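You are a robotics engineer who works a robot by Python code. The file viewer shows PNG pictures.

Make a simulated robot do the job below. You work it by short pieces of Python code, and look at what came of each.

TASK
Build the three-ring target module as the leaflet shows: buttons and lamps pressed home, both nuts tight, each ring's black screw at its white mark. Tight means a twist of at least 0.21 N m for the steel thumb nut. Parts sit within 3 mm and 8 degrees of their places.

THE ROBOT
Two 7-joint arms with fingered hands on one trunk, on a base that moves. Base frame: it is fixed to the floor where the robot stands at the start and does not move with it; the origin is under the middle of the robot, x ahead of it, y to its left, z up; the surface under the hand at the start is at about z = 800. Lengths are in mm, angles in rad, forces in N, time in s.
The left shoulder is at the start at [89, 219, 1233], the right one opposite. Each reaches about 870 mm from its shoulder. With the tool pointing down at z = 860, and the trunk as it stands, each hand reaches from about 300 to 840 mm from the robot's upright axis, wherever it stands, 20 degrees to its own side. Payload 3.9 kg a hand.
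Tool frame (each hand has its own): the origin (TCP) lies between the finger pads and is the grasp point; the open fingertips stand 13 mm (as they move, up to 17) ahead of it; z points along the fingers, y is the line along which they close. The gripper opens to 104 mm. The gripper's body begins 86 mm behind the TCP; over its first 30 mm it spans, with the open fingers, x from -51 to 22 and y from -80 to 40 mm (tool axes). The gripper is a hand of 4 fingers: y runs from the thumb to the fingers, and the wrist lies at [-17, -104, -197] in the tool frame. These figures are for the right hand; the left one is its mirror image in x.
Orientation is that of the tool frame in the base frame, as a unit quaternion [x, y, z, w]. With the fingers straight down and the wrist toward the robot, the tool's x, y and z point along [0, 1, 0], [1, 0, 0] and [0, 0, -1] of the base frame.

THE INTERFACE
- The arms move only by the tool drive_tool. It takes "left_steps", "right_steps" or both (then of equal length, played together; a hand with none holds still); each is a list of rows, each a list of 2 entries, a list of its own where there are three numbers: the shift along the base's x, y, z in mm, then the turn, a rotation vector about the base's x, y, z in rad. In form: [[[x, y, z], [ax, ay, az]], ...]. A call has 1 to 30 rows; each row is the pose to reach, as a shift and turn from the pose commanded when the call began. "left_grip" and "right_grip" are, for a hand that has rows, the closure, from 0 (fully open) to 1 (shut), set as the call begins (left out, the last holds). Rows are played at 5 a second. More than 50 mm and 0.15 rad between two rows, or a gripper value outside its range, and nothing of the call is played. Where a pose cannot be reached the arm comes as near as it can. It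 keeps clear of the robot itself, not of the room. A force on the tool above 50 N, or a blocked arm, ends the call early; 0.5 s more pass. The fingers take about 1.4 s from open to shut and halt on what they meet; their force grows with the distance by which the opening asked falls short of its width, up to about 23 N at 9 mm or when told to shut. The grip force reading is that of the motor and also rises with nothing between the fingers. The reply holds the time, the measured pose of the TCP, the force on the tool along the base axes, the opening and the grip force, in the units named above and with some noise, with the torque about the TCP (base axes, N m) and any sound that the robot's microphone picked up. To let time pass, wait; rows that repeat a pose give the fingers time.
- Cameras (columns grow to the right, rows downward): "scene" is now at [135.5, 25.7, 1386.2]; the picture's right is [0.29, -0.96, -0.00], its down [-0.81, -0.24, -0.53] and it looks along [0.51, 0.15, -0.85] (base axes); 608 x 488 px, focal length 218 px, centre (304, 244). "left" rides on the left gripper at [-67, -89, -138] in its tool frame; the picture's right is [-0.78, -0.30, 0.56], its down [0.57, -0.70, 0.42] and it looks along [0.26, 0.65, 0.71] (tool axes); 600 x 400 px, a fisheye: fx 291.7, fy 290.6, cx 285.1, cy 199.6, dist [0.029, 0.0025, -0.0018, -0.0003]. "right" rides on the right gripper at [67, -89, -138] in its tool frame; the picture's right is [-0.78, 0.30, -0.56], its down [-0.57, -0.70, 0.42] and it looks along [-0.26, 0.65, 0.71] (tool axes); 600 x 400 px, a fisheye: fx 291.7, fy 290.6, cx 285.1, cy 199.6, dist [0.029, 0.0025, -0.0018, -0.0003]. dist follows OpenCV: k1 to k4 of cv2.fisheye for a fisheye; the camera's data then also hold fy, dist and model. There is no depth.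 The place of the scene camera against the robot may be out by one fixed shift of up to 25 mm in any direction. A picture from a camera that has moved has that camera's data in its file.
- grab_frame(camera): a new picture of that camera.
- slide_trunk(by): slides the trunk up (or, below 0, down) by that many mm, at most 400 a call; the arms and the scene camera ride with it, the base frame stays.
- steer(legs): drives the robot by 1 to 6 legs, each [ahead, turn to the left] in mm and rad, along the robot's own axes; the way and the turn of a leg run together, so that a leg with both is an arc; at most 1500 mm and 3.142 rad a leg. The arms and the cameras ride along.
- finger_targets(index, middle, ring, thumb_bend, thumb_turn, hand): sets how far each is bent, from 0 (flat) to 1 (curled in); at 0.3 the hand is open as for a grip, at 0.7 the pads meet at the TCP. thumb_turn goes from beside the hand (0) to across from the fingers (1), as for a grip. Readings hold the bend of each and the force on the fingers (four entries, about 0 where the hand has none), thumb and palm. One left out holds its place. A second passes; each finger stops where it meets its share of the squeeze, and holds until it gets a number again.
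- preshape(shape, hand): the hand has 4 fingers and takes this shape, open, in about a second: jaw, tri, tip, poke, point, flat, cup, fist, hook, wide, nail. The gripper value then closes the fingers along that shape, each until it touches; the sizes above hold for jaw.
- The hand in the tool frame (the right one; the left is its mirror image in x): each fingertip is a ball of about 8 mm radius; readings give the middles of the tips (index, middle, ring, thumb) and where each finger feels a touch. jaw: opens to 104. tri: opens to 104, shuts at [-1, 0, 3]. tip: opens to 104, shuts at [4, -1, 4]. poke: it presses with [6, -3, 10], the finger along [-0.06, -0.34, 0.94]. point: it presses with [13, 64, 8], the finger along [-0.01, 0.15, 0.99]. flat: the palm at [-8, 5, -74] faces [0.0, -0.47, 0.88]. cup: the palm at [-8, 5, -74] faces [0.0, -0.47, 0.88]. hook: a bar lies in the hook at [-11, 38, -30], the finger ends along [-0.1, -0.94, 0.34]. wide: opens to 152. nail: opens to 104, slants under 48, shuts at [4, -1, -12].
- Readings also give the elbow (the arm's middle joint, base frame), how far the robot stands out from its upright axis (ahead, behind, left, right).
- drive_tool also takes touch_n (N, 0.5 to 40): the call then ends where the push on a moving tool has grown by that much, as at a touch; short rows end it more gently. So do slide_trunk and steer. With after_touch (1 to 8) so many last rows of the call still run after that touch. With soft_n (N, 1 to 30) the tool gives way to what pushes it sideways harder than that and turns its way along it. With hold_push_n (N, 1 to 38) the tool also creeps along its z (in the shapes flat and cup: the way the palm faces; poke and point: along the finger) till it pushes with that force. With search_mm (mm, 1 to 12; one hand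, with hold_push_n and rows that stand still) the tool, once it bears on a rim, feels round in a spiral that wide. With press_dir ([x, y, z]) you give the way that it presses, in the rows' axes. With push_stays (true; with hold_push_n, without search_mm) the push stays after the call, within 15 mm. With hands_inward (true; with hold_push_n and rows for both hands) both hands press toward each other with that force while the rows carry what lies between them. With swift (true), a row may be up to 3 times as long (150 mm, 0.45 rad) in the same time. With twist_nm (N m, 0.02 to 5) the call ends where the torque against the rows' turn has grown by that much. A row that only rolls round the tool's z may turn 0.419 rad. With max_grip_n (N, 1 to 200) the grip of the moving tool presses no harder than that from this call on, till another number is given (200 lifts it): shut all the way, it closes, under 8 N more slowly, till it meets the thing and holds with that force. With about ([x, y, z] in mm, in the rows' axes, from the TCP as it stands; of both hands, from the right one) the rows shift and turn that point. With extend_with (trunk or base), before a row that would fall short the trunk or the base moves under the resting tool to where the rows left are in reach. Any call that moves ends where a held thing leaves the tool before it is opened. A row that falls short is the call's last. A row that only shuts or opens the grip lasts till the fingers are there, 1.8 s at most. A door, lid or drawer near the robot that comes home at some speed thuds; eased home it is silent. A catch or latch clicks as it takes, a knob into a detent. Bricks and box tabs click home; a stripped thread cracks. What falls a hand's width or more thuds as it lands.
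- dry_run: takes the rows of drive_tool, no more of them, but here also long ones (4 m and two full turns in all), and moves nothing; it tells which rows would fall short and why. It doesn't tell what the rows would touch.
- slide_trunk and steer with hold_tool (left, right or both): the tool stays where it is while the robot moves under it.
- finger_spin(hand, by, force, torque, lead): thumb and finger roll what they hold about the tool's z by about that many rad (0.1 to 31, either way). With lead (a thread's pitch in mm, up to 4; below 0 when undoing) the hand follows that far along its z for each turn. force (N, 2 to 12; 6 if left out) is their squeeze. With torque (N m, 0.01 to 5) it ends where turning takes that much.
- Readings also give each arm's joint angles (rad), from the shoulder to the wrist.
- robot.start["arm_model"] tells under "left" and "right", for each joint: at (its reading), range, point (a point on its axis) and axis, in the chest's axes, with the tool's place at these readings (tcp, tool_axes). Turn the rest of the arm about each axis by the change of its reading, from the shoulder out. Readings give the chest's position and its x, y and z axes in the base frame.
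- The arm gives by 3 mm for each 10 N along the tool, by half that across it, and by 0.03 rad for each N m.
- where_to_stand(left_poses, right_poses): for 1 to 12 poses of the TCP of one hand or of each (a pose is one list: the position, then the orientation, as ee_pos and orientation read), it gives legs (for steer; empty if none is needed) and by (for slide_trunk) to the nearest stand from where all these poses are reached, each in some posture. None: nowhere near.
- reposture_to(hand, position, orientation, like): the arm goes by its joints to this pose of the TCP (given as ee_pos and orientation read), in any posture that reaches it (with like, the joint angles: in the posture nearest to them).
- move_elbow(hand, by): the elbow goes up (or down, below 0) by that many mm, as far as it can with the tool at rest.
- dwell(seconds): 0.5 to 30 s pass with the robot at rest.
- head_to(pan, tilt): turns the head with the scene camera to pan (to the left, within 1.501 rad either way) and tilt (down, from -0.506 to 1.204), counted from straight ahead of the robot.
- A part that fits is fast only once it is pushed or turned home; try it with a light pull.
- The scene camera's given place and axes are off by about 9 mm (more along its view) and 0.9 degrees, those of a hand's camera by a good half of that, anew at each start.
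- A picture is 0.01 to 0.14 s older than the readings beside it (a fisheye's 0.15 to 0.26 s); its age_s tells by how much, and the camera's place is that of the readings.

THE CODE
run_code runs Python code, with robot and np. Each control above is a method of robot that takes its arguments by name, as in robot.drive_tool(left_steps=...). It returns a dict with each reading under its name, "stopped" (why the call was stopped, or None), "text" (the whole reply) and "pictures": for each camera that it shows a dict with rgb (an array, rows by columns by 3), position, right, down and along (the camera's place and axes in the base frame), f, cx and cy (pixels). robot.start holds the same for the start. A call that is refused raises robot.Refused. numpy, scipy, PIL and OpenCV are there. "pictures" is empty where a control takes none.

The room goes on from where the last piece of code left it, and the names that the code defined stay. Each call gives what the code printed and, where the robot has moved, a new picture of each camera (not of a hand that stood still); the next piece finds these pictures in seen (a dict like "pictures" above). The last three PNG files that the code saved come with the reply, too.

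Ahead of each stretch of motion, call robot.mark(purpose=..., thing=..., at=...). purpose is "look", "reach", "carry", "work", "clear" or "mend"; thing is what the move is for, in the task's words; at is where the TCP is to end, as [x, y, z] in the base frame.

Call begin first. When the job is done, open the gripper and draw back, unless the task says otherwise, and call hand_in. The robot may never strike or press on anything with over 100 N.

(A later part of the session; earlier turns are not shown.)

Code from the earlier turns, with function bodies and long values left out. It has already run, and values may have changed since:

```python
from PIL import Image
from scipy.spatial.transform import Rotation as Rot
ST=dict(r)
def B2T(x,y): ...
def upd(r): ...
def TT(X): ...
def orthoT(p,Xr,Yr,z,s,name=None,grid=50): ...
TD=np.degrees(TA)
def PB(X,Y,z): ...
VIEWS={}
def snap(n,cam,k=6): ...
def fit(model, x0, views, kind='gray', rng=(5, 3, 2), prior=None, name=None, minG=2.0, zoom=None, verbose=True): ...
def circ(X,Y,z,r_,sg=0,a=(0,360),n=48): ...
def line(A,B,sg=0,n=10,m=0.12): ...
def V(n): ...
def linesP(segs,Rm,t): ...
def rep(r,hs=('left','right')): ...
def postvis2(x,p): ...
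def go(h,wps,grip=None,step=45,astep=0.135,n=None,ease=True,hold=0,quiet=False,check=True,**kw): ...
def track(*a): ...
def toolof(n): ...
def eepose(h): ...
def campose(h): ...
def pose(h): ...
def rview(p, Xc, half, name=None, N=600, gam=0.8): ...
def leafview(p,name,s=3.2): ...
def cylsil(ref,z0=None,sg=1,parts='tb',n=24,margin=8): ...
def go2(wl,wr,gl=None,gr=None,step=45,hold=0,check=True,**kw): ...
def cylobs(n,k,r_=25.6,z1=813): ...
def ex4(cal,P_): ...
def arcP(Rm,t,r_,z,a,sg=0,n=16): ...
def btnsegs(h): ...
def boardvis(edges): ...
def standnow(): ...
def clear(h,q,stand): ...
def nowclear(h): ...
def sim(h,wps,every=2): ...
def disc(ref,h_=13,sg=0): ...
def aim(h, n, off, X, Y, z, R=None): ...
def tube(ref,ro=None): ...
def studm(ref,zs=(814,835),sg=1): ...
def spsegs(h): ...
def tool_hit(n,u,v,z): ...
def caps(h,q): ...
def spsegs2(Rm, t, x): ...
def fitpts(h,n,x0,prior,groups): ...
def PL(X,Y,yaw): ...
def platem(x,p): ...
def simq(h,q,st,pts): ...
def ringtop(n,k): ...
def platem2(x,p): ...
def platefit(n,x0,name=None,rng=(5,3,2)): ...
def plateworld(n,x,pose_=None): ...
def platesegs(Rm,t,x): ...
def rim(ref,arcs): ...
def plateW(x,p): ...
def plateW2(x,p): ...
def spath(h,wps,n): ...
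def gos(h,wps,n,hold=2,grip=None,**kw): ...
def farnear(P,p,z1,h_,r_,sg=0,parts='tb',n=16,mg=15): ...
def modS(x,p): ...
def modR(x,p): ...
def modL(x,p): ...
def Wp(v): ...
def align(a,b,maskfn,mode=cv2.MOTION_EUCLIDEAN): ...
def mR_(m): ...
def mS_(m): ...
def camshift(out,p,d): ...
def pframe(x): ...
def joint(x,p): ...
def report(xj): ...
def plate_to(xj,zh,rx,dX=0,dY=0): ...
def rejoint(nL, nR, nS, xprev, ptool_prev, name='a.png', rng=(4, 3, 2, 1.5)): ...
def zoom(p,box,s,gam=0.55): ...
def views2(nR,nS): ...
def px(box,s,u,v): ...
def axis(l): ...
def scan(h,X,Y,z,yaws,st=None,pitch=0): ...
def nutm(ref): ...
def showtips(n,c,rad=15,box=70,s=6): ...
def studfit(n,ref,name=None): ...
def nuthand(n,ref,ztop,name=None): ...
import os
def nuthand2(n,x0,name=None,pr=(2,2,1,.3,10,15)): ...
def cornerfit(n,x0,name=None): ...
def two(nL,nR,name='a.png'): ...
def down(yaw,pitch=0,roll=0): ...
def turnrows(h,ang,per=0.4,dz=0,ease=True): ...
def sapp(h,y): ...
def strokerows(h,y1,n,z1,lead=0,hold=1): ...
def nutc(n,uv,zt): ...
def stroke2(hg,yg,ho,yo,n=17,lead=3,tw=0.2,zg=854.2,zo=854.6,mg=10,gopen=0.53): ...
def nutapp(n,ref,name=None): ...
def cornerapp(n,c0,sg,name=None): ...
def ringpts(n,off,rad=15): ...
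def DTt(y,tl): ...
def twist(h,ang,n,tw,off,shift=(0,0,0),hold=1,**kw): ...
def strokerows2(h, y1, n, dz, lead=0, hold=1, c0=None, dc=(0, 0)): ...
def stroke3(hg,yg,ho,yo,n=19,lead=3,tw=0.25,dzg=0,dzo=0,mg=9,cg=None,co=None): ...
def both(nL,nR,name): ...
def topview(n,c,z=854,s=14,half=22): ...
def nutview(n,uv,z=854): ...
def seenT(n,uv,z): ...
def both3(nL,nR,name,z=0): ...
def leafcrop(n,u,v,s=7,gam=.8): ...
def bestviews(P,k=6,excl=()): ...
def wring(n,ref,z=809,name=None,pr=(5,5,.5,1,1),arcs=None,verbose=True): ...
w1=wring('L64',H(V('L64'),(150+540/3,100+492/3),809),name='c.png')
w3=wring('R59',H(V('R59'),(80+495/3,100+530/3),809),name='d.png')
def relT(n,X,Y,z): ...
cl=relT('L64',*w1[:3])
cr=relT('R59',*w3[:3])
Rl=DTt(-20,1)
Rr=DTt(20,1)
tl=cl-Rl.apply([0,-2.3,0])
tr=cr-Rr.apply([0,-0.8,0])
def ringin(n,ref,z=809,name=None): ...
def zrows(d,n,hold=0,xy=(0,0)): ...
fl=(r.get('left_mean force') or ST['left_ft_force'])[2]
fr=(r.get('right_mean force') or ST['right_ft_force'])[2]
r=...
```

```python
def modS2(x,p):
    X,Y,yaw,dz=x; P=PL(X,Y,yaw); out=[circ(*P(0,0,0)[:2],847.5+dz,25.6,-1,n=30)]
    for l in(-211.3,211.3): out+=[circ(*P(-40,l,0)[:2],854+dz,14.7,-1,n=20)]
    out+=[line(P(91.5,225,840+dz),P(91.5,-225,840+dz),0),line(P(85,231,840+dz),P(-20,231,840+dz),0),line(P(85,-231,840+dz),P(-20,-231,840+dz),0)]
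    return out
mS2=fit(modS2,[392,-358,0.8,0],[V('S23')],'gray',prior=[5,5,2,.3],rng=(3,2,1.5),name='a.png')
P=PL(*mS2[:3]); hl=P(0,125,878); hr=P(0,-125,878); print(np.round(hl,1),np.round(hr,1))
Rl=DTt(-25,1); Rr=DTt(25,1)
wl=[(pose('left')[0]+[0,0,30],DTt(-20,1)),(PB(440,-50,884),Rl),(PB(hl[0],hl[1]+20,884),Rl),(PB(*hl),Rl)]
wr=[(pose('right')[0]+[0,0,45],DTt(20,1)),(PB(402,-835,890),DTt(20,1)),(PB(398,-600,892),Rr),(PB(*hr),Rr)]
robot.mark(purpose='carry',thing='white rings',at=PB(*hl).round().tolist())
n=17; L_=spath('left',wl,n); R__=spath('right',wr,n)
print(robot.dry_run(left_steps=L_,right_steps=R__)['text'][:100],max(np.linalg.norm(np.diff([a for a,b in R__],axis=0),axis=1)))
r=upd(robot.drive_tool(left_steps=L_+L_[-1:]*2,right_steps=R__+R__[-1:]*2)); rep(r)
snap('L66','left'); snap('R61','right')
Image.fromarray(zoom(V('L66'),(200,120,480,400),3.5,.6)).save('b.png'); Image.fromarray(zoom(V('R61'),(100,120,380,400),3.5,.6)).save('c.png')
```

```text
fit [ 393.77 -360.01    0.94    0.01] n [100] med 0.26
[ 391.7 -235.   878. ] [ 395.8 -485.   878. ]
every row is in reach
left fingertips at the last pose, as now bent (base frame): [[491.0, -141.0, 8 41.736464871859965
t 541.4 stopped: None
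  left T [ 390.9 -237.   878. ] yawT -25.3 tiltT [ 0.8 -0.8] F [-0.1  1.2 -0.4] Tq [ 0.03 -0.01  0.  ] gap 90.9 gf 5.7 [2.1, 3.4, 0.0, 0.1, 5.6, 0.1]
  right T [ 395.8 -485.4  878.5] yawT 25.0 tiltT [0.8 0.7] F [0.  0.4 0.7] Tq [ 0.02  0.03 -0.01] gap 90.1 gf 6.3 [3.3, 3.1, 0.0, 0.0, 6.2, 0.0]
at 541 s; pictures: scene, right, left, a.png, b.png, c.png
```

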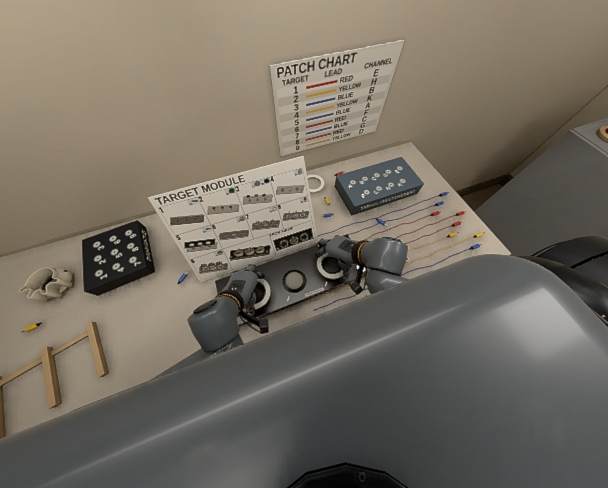

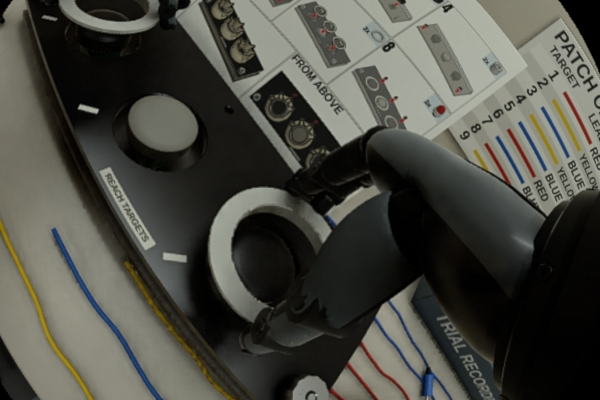

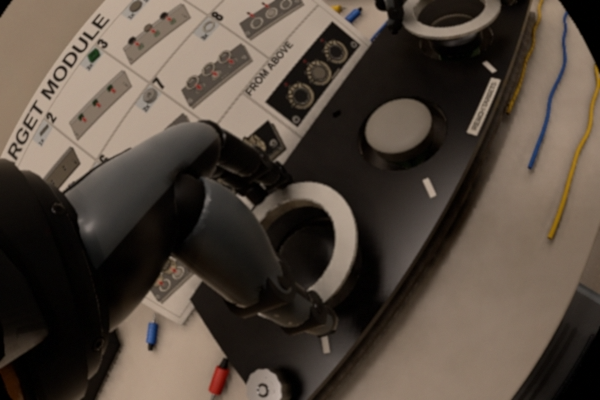

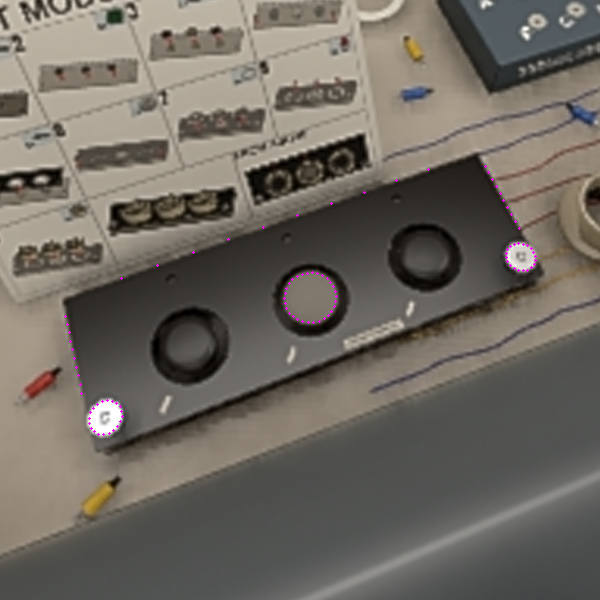

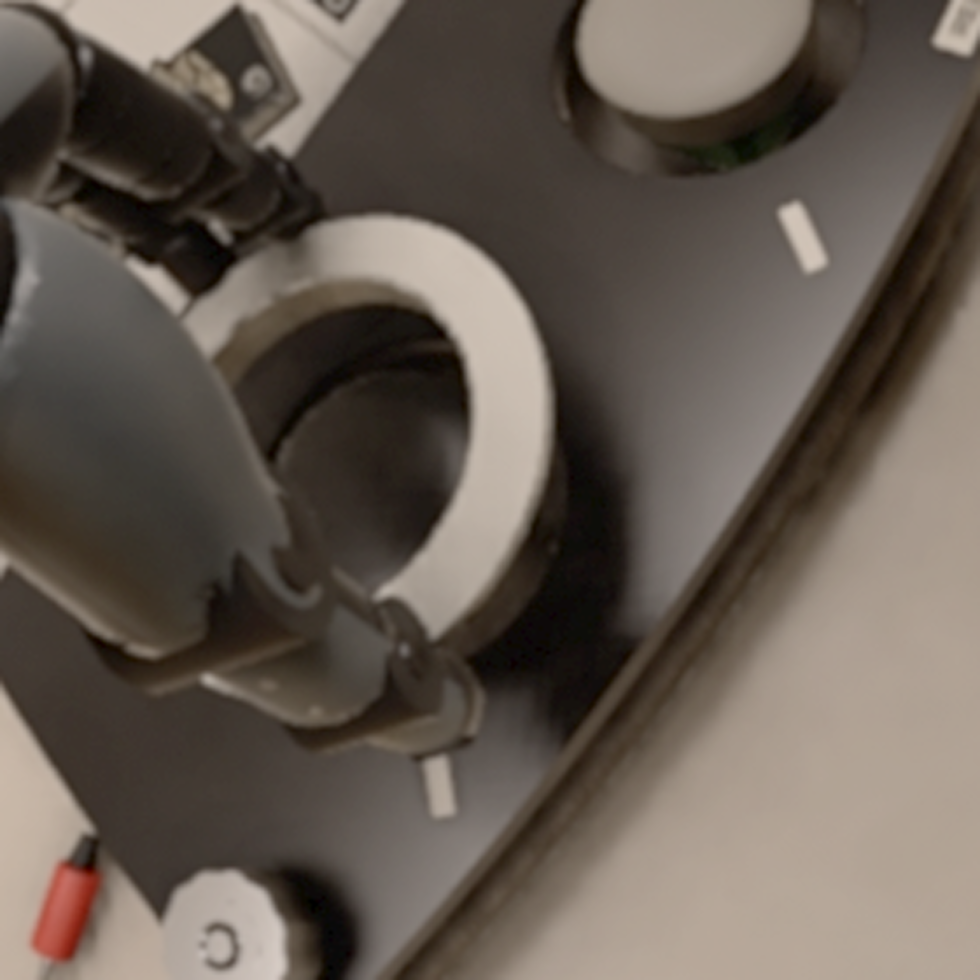

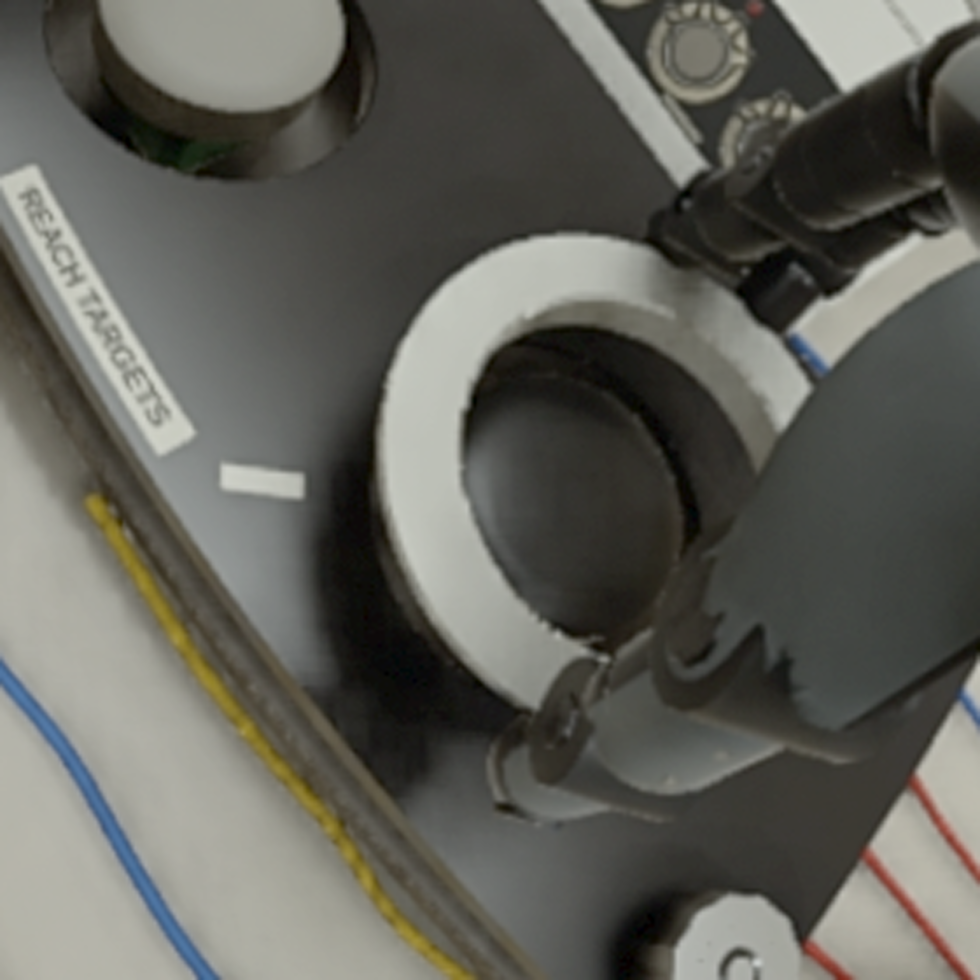

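```python
for n,zz in(('L66',840),('R61',840),('L32',840)):
    p=dict(V(n)); p['rgb']=np.clip((p['rgb']/255.)**.55*255,0,255).astype(np.uint8)
    orthoT(p,(320,500),(-600,-120),840,3.3,n+'o.png',grid=20)
Image.fromarray(np.vstack([np.array(Image.open(n+'o.png')) for n in('L66','R61','L32')])).save('d.png')
for n in('L66','R61','L32'): os.remove(n+'o.png')
```

```text
at 541 s; pictures: d.png
```

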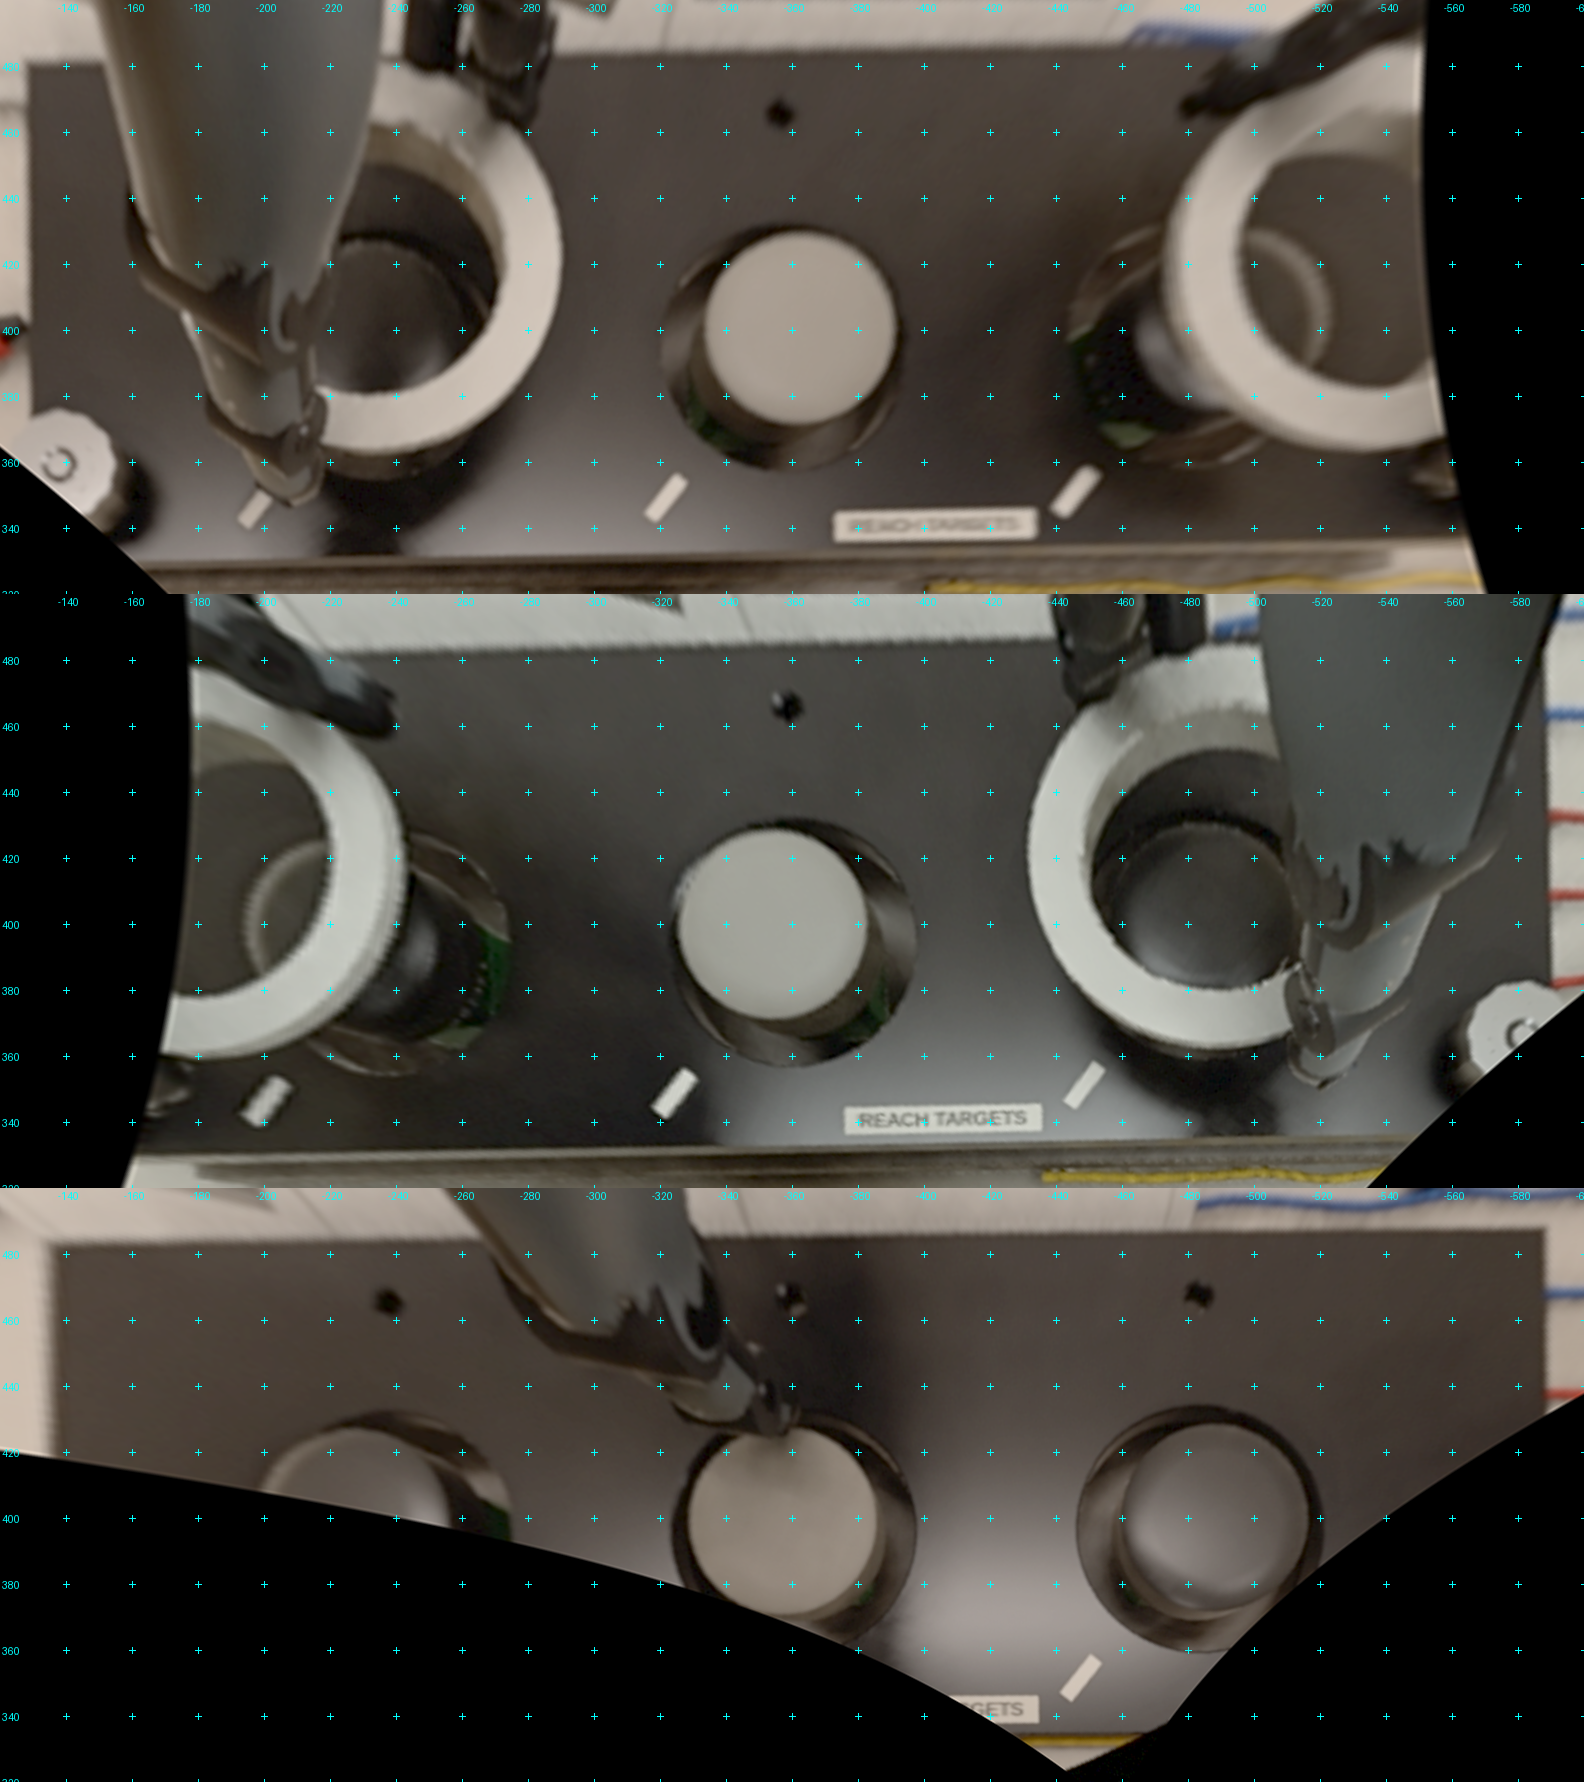

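```python
def pl3(x):
    X,Y,z,yaw,tx,ty=x[:6]; Rm=Rot.from_euler('z',yaw+TD,degrees=True)*Rot.from_rotvec(np.radians([tx,ty,0])); return Rm,PB(X,Y,z)   # plate axes: x forward, y left, z up
def plfeat(x,g,spec):
    Rm,t=pl3(x); rh,rm,am,Lm,Wm,ff,fb,fl=g; out=[]
    u=np.array([np.cos(np.radians(am)),np.sin(np.radians(am)),0]); v=np.array([-u[1],u[0],0])
    for s in spec:
        if s[0]=='h': out.append(arcP(Rm,t+Rm.apply([0,s[1],0]),rh,0,s[2],0,max(8,int((s[2][1]-s[2][0])/10))))
        if s[0]=='m':
            c=np.array([0,s[1],0])+rm*u; a=Lm/2*u; b=Wm/2*v; lo=s[2] if len(s)>2 else -1
            S=[(c+lo*a-b,c+a-b,-1,.15,.85),(c+a+b,c+lo*a+b,-1,.15,.85),(c+a-b,c+a+b,-1,.3,.7)]+([(c-a+b,c-a-b,-1,.3,.7)] if lo==-1 else [])
            out+=linesP([(np.array(A),np.array(B),0,m0,m1) for A,B,sg,m0,m1 in S],Rm,t)
        if s[0]=='f': out+=linesP([([ff,s[1],0],[ff,s[2],0],0,0,1)],Rm,t)
        if s[0]=='b': out+=linesP([([fb,s[1],0],[fb,s[2],0],0,0,1)],Rm,t)
        if s[0]=='l': out.append(arcP(Rm,t+Rm.apply([fl,s[1],0]),3.6,0,(0,330),0,10))
    return out
specs={'L66':[('h',0,(60,260)),('h',0,(-60,50)),('m',0),('m',-125),('m',125,0.0),('h',-125,(30,170)),('f',150,-150),('b',50,-80),('l',0)],
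 'R61':[('h',0,(110,300)),('h',0,(-50,20)),('m',0),('m',-125),('m',125),('h',125,(-170,-30)),('f',150,-150),('b',110,-70),('l',0)],
 'L32':[('h',-125,(-80,200)),('h',0,(-130,-20)),('h',0,(40,130)),('m',-125),('b',-30,-220),('b',220,110),('l',-125),('l',125)]}
vs=[]
for i,n in enumerate(specs): q=dict(V(n)); q['tag']=(i,n); q['rgb']=np.clip((q['rgb']/255.)**.6*255,0,255).astype(np.uint8); vs.append(q)
def mj(x,p): i,n=p['tag']; return plfeat(x[8+6*i:14+6*i],x[:8],specs[n])
x0=np.r_[37.4,58.5,141.5,14,5,-62.5,91.5,72,[396,-357.5,838.5,1,0,0],[395.5,-360,839,1,0,0],[396.5,-360.5,838.5,.5,0,0]]
xg=fit(mj,x0,vs,'gray',prior=np.r_[1,2,3,2,1,2,2,2,np.tile([3,3,3,1,.4,.4],3)],rng=(3,2,1.5),minG=2,name='e.png'); G8=xg[:8]
```

```text
fit [  37.89   58.61  141.05   15.82    4.94  -62.18   91.38   71.62  396.37 -358.79  837.59    0.89    0.16   -0.11  395.59 -359.43  838.88    0.95   -0.09
    0.23  396.78 -359.37  837.33    0.32   -0.25   -0.18] n [167, 188, 123] med 0.17
at 541 s; pictures: e.png
```

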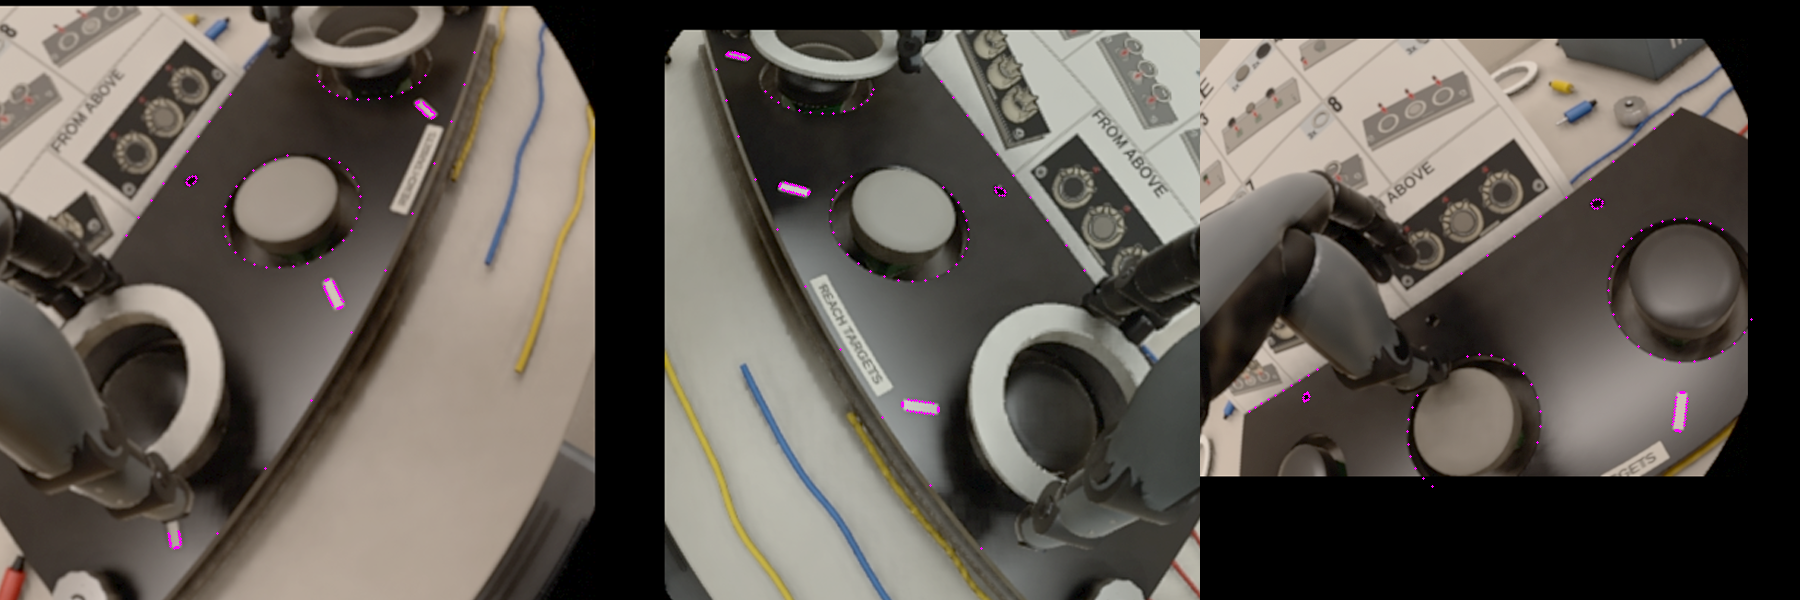

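```python
def ringhand(n,x0=None,name=None,verbose=True):
    h=VIEWS[n]['cam']; p0,R0_=toolof(n); a=(20,195) if h=='right' else (-15,160); a=(-75,125) if h=='right' else (55,255)
    def m(x,p):
        Rm=R0_*Rot.from_rotvec(np.radians([x[3],x[4],0])); t=p0+R0_.apply(x[:3]); ao=(-70,65) if h=='right' else (115,250); ai=(-70,80) if h=='right' else (100,250); ab=(75,140) if h=='right' else (40,105)
        return [arcP(Rm,t,47.4,0,ao,1,30),arcP(Rm,t,34.4,0,ai,0,30),arcP(Rm,t,34.4,9,ab,0,10),arcP(Rm,t,47.4,0,(112,135) if h=='right' else (45,68),1,5)]
    return fit(m,x0 if x0 is not None else [0,0,3.5,1,0],[V(n)],'gray',prior=[3,3,1.5,3,3],rng=(5,3,2),minG=3,name=name,verbose=verbose)
def platefit2(n,spec,x0,name=None,verbose=True,pr=(3,3,2,1,.3,.3)):
    q=dict(V(n)); q['rgb']=np.clip((q['rgb']/255.)**.6*255,0,255).astype(np.uint8)
    return fit(lambda x,p:plfeat(x,G8,spec),x0,[q],'gray',prior=list(pr),rng=(3,2,1.5),minG=2,name=name,verbose=verbose)
def ringerr(n,xr,xp,l):
    p0,R0_=toolof(n); Rm,t=pl3(xp); hole=t+Rm.apply([0,l,0]); Rr_=R0_*Rot.from_rotvec(np.radians([xr[3],xr[4],0])); b=p0+R0_.apply(xr[:3])+Rr_.apply([0,0,9]); ax=Rr_.apply([0,0,1])
    print(n,'ring bottom',TT(b),'hole',TT(hole),'tilt',np.degrees(B2T(ax[0],ax[1])).round(1)); return hole-b
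xl=ringhand('L66',name='a.png'); xr=ringhand('R61',name='b.png')
el=ringerr('L66',xl,xg[8:14],125); er=ringerr('R61',xr,xg[14:20],-125)
```

```text
fit [ 2.34  0.11  2.4   3.46 -0.68] n [64] med 0.23
fit [ 0.35 -2.06  2.17  2.54 -0.97] n [68] med 0.21
L66 ring bottom [ 392.1 -234.8  866.2] hole [ 394.4 -233.8  837.9] tilt [-2.6  0.1]
R61 ring bottom [ 393.  -486.3  867.4] hole [ 397.7 -484.4  839.1] tilt [-1.1 -1.2]
at 541 s; pictures: a.png, b.png
```

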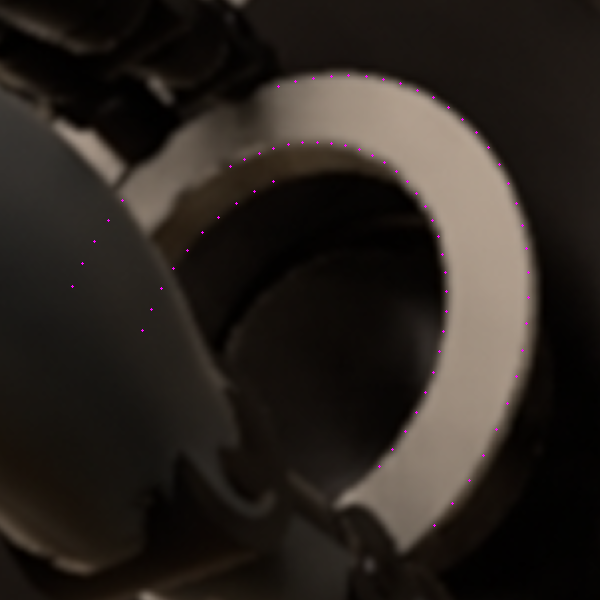

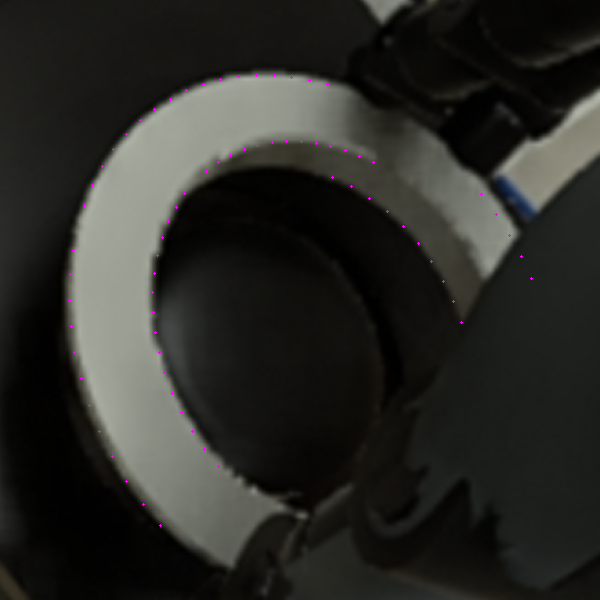

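```python
def ringsegs(h,Rm,t,g):
    ro,ri,tf,hh=g; f=(lambda a,b:(a,b)) if h=='right' else (lambda a,b:(180-b,180-a))
    return [arcP(Rm,t,ro,tf,f(-68,25),1,22),arcP(Rm,t,ro,0,f(42,66),1,8),arcP(Rm,t,ri,0,f(-70,30),-1,24),arcP(Rm,t,ri,hh,f(55,135),-1,16),arcP(Rm,t,ro,0,f(114,128),1,4)]
def gam(n,g=.6): q=dict(V(n)); q['rgb']=np.clip((q['rgb']/255.)**g*255,0,255).astype(np.uint8); q['name']=n; return q
def mr(x,p):
    n=p['name']; i=['L66','R61'].index(n); p0,R0_=toolof(n); y=x[4+5*i:9+5*i]
    return ringsegs(VIEWS[n]['cam'],R0_*Rot.from_rotvec(np.radians([y[3],y[4],0])),p0+R0_.apply(y[:3]),x[:4])
xx=fit(mr,[47.5,34.3,3,9,1,0,3.5,1,0,0,-1,3,1,0],[gam('L66',.8),gam('R61',.8)],'gray',prior=[.5,.5,.5,.5,3,3,.7,2,2,3,3,.7,2,2],rng=(4,3,2),minG=3,name='c.png'); GR=xx[:4]
el=ringerr('L66',xx[4:9],xg[8:14],125); er=ringerr('R61',xx[9:14],xg[14:20],-125)
print(ST['left_fingertips'],ST['right_fingertips'],ST['left_touch'],ST['right_touch'])
```

```text
fit [47.37 33.57  0.28 10.9   2.46  1.28  3.35  1.    1.34 -0.02  0.72  5.13 -0.08 -3.94] n [67, 71] med 0.17
L66 ring bottom [ 393.7 -235.1  865.3] hole [ 394.4 -233.8  837.9] tilt [0.5 0.8]
R61 ring bottom [ 396.3 -485.7  864.5] hole [ 397.7 -484.4  839.1] tilt [ 2.5 -2.8]
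[[-12.1, 53.5, 5.1], [10.6, 54.2, 4.1], [29.5, -4.4, -63.6], [0.3, -52.0, 3.2]] [[12.9, 52.4, 4.8], [-10.5, 52.3, 3.5], [-29.7, -5.5, -64.8], [-1.4, -52.5, 3.0]] [[-9.7, 45.8, 3.2], [11.1, 48.0, 4.4], None, [1.0, -44.8, 0.9]] [[10.0, 46.3, 4.1], [-8.4, 46.0, 3.8], None, [-0.1, -47.2, 0.9]]
at 541 s; pictures: c.png
```

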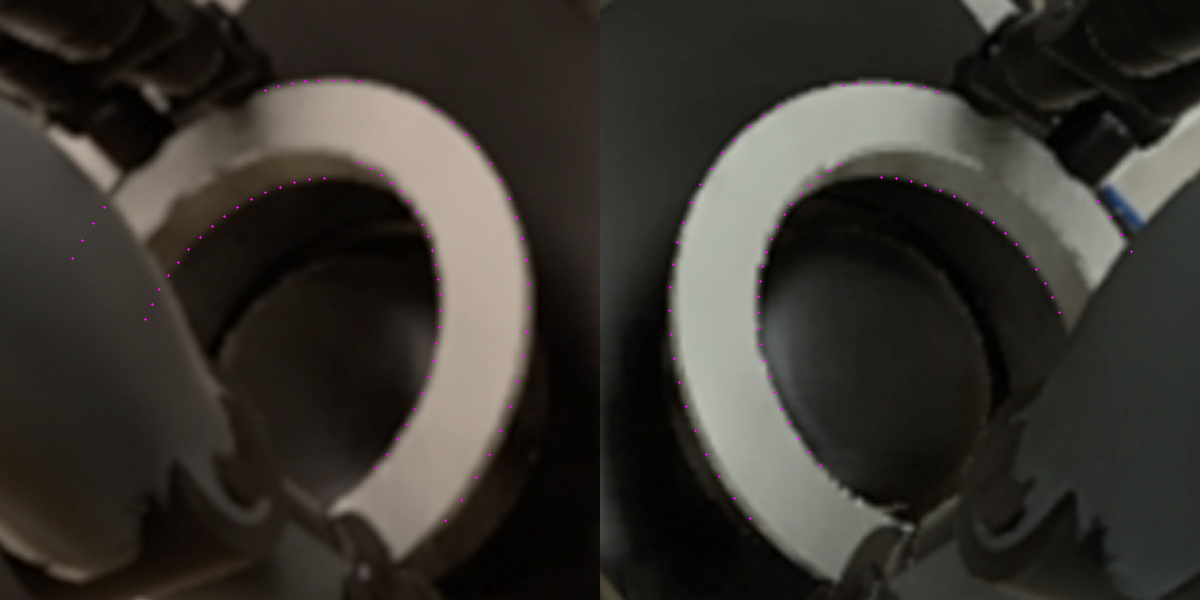

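```python
pL,RL=pose('left'); pR,RR=pose('right')
robot.mark(purpose='carry',thing='white rings',at=(pL-[0,0,27]).round().tolist())
def srows(d,n,hold=2,xyfirst=True):
    s=0.5-0.5*np.cos(np.pi*np.arange(1,n+1)/n); rows=[[PB(d[0]*min(1,1.6*k),d[1]*min(1,1.6*k),d[2]*k).round(2).tolist(),[0,0,0]] for k in s]; return rows+[rows[-1]]*hold
r=upd(robot.drive_tool(left_steps=srows((1.3,1.2,-24),5),right_steps=srows((2.3,1.5,-24.5),5))); rep(r)
snap('L67','left',10); snap('R62','right',10)
def ringhand2(n,x0,name=None,pr=(3,3,.7,.7,.7)):
    h=VIEWS[n]['cam']; p0,R0_=toolof(n)
    def m(x,p): return ringsegs(h,R0_*Rot.from_rotvec(np.radians([x[3],x[4],0])),p0+R0_.apply(x[:3]),(47.4,33.8,0.5,10))
    return fit(m,x0,[gam(n,.8)],'gray',prior=list(pr),rng=(4,3,2),minG=3,name=name)
xl=ringhand2('L67',[1,1,3.8,1,0],'a.png'); xr=ringhand2('R62',[0,0,3.5,1,0],'b.png')
spL=[('h',0,(60,260)),('h',0,(-60,50)),('m',0),('m',-125),('f',150,-100),('b',50,-80),('l',0)]
spR=[('h',0,(110,300)),('h',0,(-50,20)),('m',0),('m',-125),('m',125),('f',100,-150),('b',110,-70),('l',0)]
pl_=platefit2('L67',spL,xg[8:14],'c.png'); pr_=platefit2('R62',spR,xg[14:20],'d.png')
el=ringerr('L67',xl,pl_,125); er=ringerr('R62',xr,pr_,-125)
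def quad(fs,name):
    ims=[np.array(Image.open(f)) for f in fs]; [os.remove(f) for f in fs]; Image.fromarray(np.vstack([np.hstack(ims[:2]),np.hstack(ims[2:])]) if len(ims)==4 else np.hstack(ims)).save(name)
quad(['a.png','b.png','c.png','d.png'],'q.png')
```

```text
t 543.1 stopped: None
  left T [ 392.  -234.5  852.7] yawT -25.3 tiltT [ 0.8 -0.8] F [ 0.  -0.2  0.6] Tq [-0.02  0.01  0.  ] gap 90.9 gf 5.5 [2.1, 3.4, 0.1, 0.0, 5.5, 0.0]
  right T [ 397.6 -484.1  852.5] yawT 25.0 tiltT [0.9 0.7] F [-0.4  0.3  0.1] Tq [-0.    0.02  0.  ] gap 90.1 gf 6.4 [3.2, 3.1, 0.0, 0.1, 6.1, 0.0]
fit [ 2.75  3.03  5.86  1.21 -0.06] n [66] med 0.19
fit [-0.31  1.42  7.26  0.84 -0.48] n [69] med 0.23
fit [ 395.18 -359.59  837.38    0.91    0.     -0.19] n [118] med 0.18
fit [ 396.44 -359.17  837.09    0.99   -0.02   -0.11] n [136] med 0.2
L67 ring bottom [ 396.1 -233.7  837.6] hole [ 393.2 -234.6  837.4] tilt [-0.3 -0.4]
R62 ring bottom [ 399.6 -484.   836.4] hole [ 398.6 -484.2  837.1] tilt [ 0.2 -0.1]
at 543 s; pictures: scene, right, left, q.png
```

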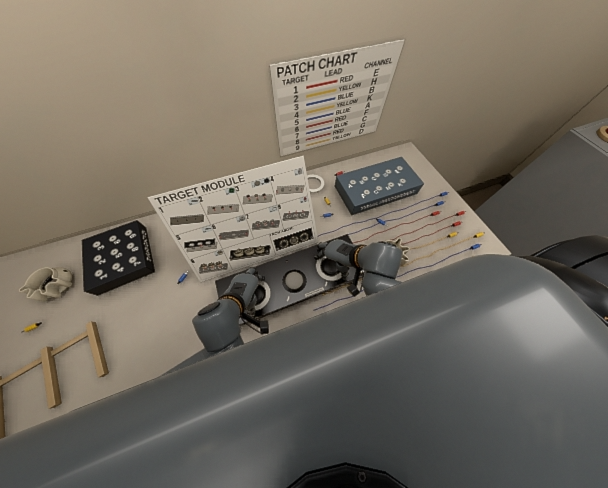

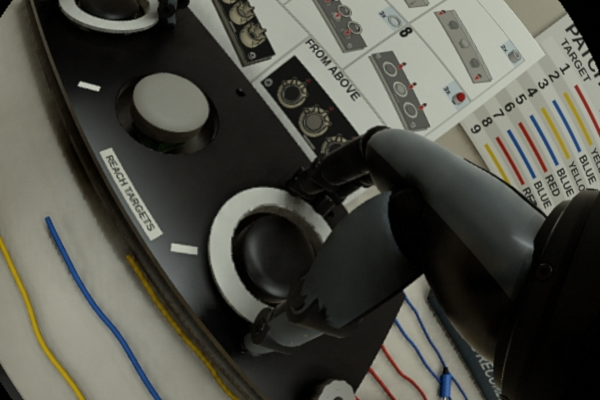

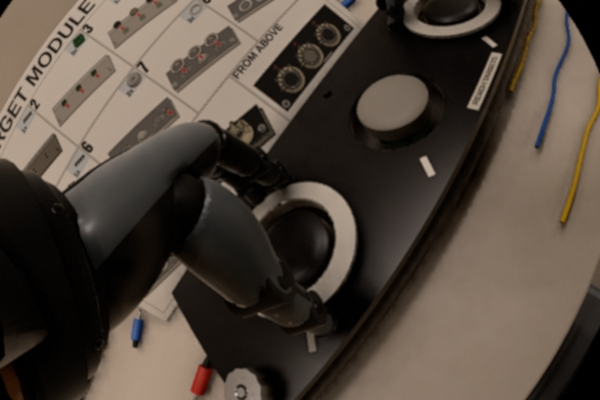

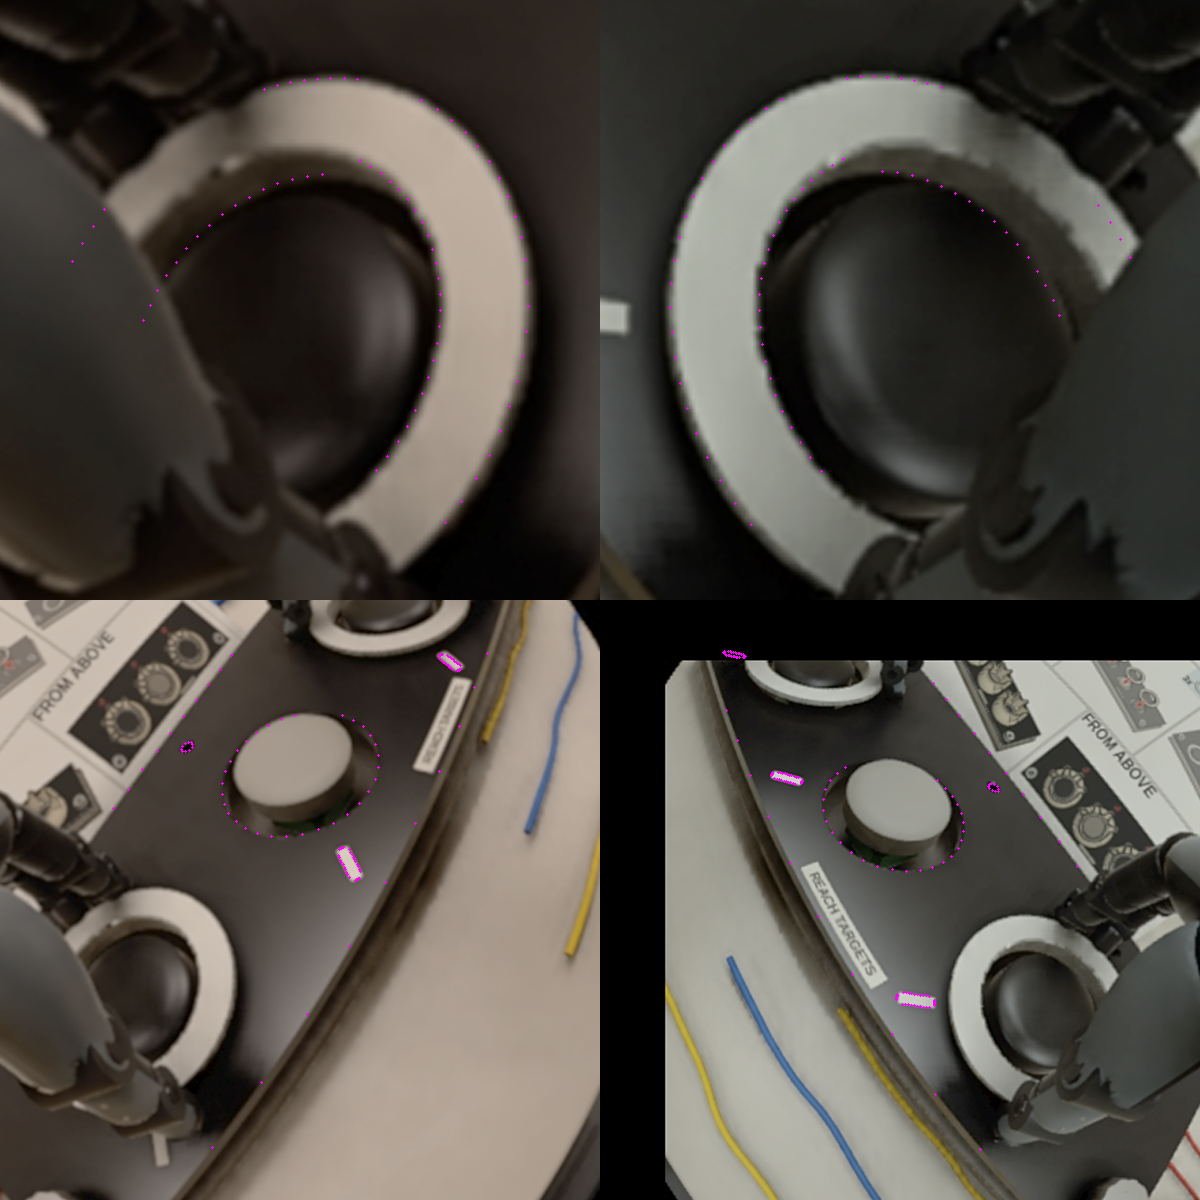

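```python
def stereo_ring(l,own,other,xo,xt,x0,name):
    def m(x,p):
        n=p['name']; xp=xo if n==own else xt; Rm,t=pl3(xp); c=t+Rm.apply([x[0],l+x[1],x[2]]); ro,ri=x[3:5]
        if n==own:
            p0,R0_=toolof(n); Rr_=R0_*Rot.from_euler('x',1,degrees=True); return ringsegs(VIEWS[n]['cam'],Rr_,c,(ro,ri,0.5,10))[:3]
        a=-90 if l>0 else 90
        return [arcP(Rm,c,ro,-2.5,(a-70,a+70),-1,24),arcP(Rm,c,ri,0,(a-60,a+60),1,20)]
    return fit(m,x0,[gam(own,.8),gam(other,.8)],'gray',prior=[3,3,2,1,1],rng=(3,2,1.5),minG=3,name=name)
sl_=stereo_ring(125,'L67','R62',pl_,pr_,[1,0.5,11.5,46.6,33.4],'a.png'); sr_=stereo_ring(-125,'R62','L67',pr_,pl_,[-1,0,11.5,46.6,33.4],'b.png')
Image.fromarray(np.vstack([np.array(Image.open(f)) for f in('a.png','b.png')])).save('r.png'); os.remove('a.png'); os.remove('b.png')
```

```text
fit [ 1.98  0.69 10.55 46.9  33.47] n [53, 41] med 0.19
fit [-0.61  0.89 10.73 46.39 33.78] n [48, 44] med 0.3
at 543 s; pictures: r.png
```

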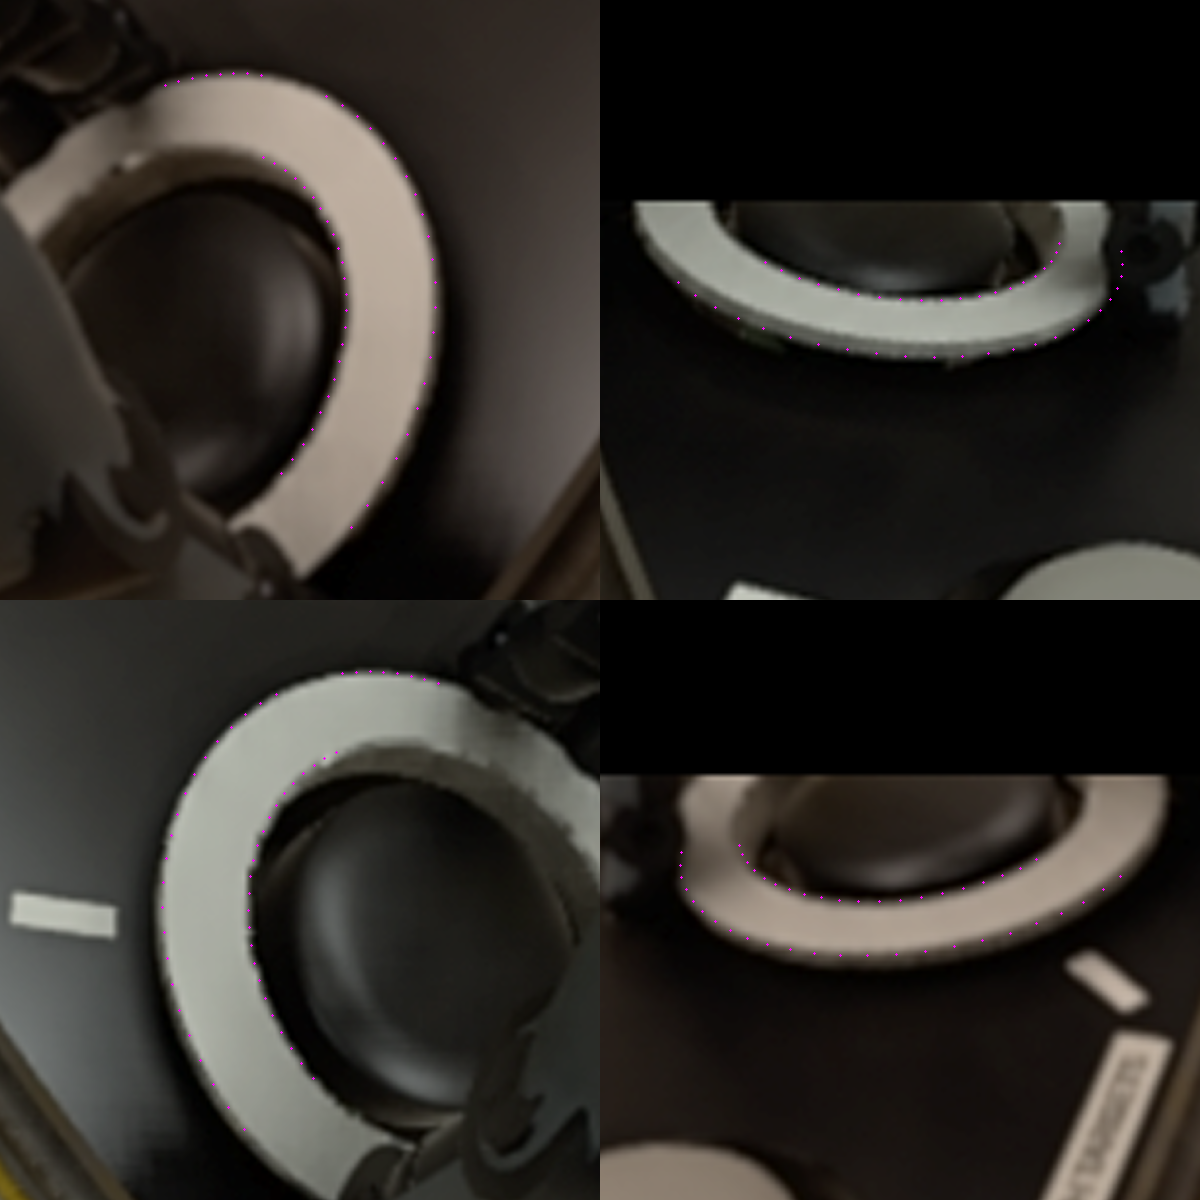

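```python
r=upd(robot.drive_tool(left_steps=srows((-1.8,-0.7,-2.2),4,2),right_steps=srows((0.7,-0.6,-2.2),4,2),touch_n=3)); rep(r); print(r.get('left_mean force'),r.get('right_mean force'))
robot.mark(purpose='clear',thing='white rings',at=(pose('left')[0]+[0,0,20]).round().tolist())
r=upd(robot.drive_tool(left_steps=zrows(0,1,2),right_steps=zrows(0,1,2),left_grip=0,right_grip=0)); rep(r)
snap('L68','left',10); snap('R63','right',10)
sl_=stereo_ring(125,'L68','R63',platefit2('L68',spL,pl_),platefit2('R63',spR,pr_),[0,0,4,46.6,33.4],'a.png'); sr_=stereo_ring(-125,'R63','L68',platefit2('R63',spR,pr_),platefit2('L68',spL,pl_),[0,0,4,46.6,33.4],'b.png')
Image.fromarray(np.vstack([np.array(Image.open(f)) for f in('a.png','b.png')])).save('s.png'); os.remove('a.png'); os.remove('b.png')
```

```text
t 544.0 stopped: stopped in row 2 (right hand): the force on the tool changed by as much as was asked; the commanded pose now lies on the row's line, as far along as the tool got
  left T [ 391.1 -235.4  853.5] yawT -25.3 tiltT [ 0.9 -0.9] F [-2.4  1.9  6.1] Tq [-0.38 -0.28 -0.03] gap 89.5 gf 5.8 [0.0, 0.0, 0.1, 0.0, 0.0, 0.0]
  right T [ 395.6 -485.7  853.6] yawT 25.0 tiltT [0.7 0.7] F [-3.4 -3.2  7.9] Tq [ 0.06 -0.01 -0.04] gap 87.9 gf 5.7 [0.0, 0.0, 0.0, 0.1, 0.0, 0.1]
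None None
t 545.9 stopped: None
  left T [ 391.9 -234.2  853. ] yawT -25.3 tiltT [ 0.7 -0.8] F [-0.4  0.5  0. ] Tq [ 0.   -0.02 -0.04] gap 100.5 gf 0.0 [0.0, 0.0, 0.1, 0.0, 0.1, 0.0]
  right T [ 397.9 -484.3  852.7] yawT 25.0 tiltT [0.9 0.8] F [ 0.5  0.3 -0.3] Tq [0.01 0.03 0.  ] gap 101.2 gf 0.0 [0.0, 0.0, 0.1, 0.0, 0.0, 0.0]
fit [ 394.85 -358.54  837.58    0.96    0.04   -0.08] n [127] med 0.25
fit [ 396.43 -359.15  838.08    1.07   -0.05   -0.07] n [135] med 0.19
fit [ 0.67  2.7   4.77 45.36 31.66] n [48, 30] med 0.27
fit [ 396.43 -359.15  838.08    1.07   -0.05   -0.07] n [135] med 0.19
fit [ 394.85 -358.54  837.58    0.96    0.04   -0.08] n [127] med 0.25
fit [-1.03  0.2   4.75 46.77 34.41] n [53, 42] med 0.24
at 546 s; pictures: scene, right, left, s.png
```

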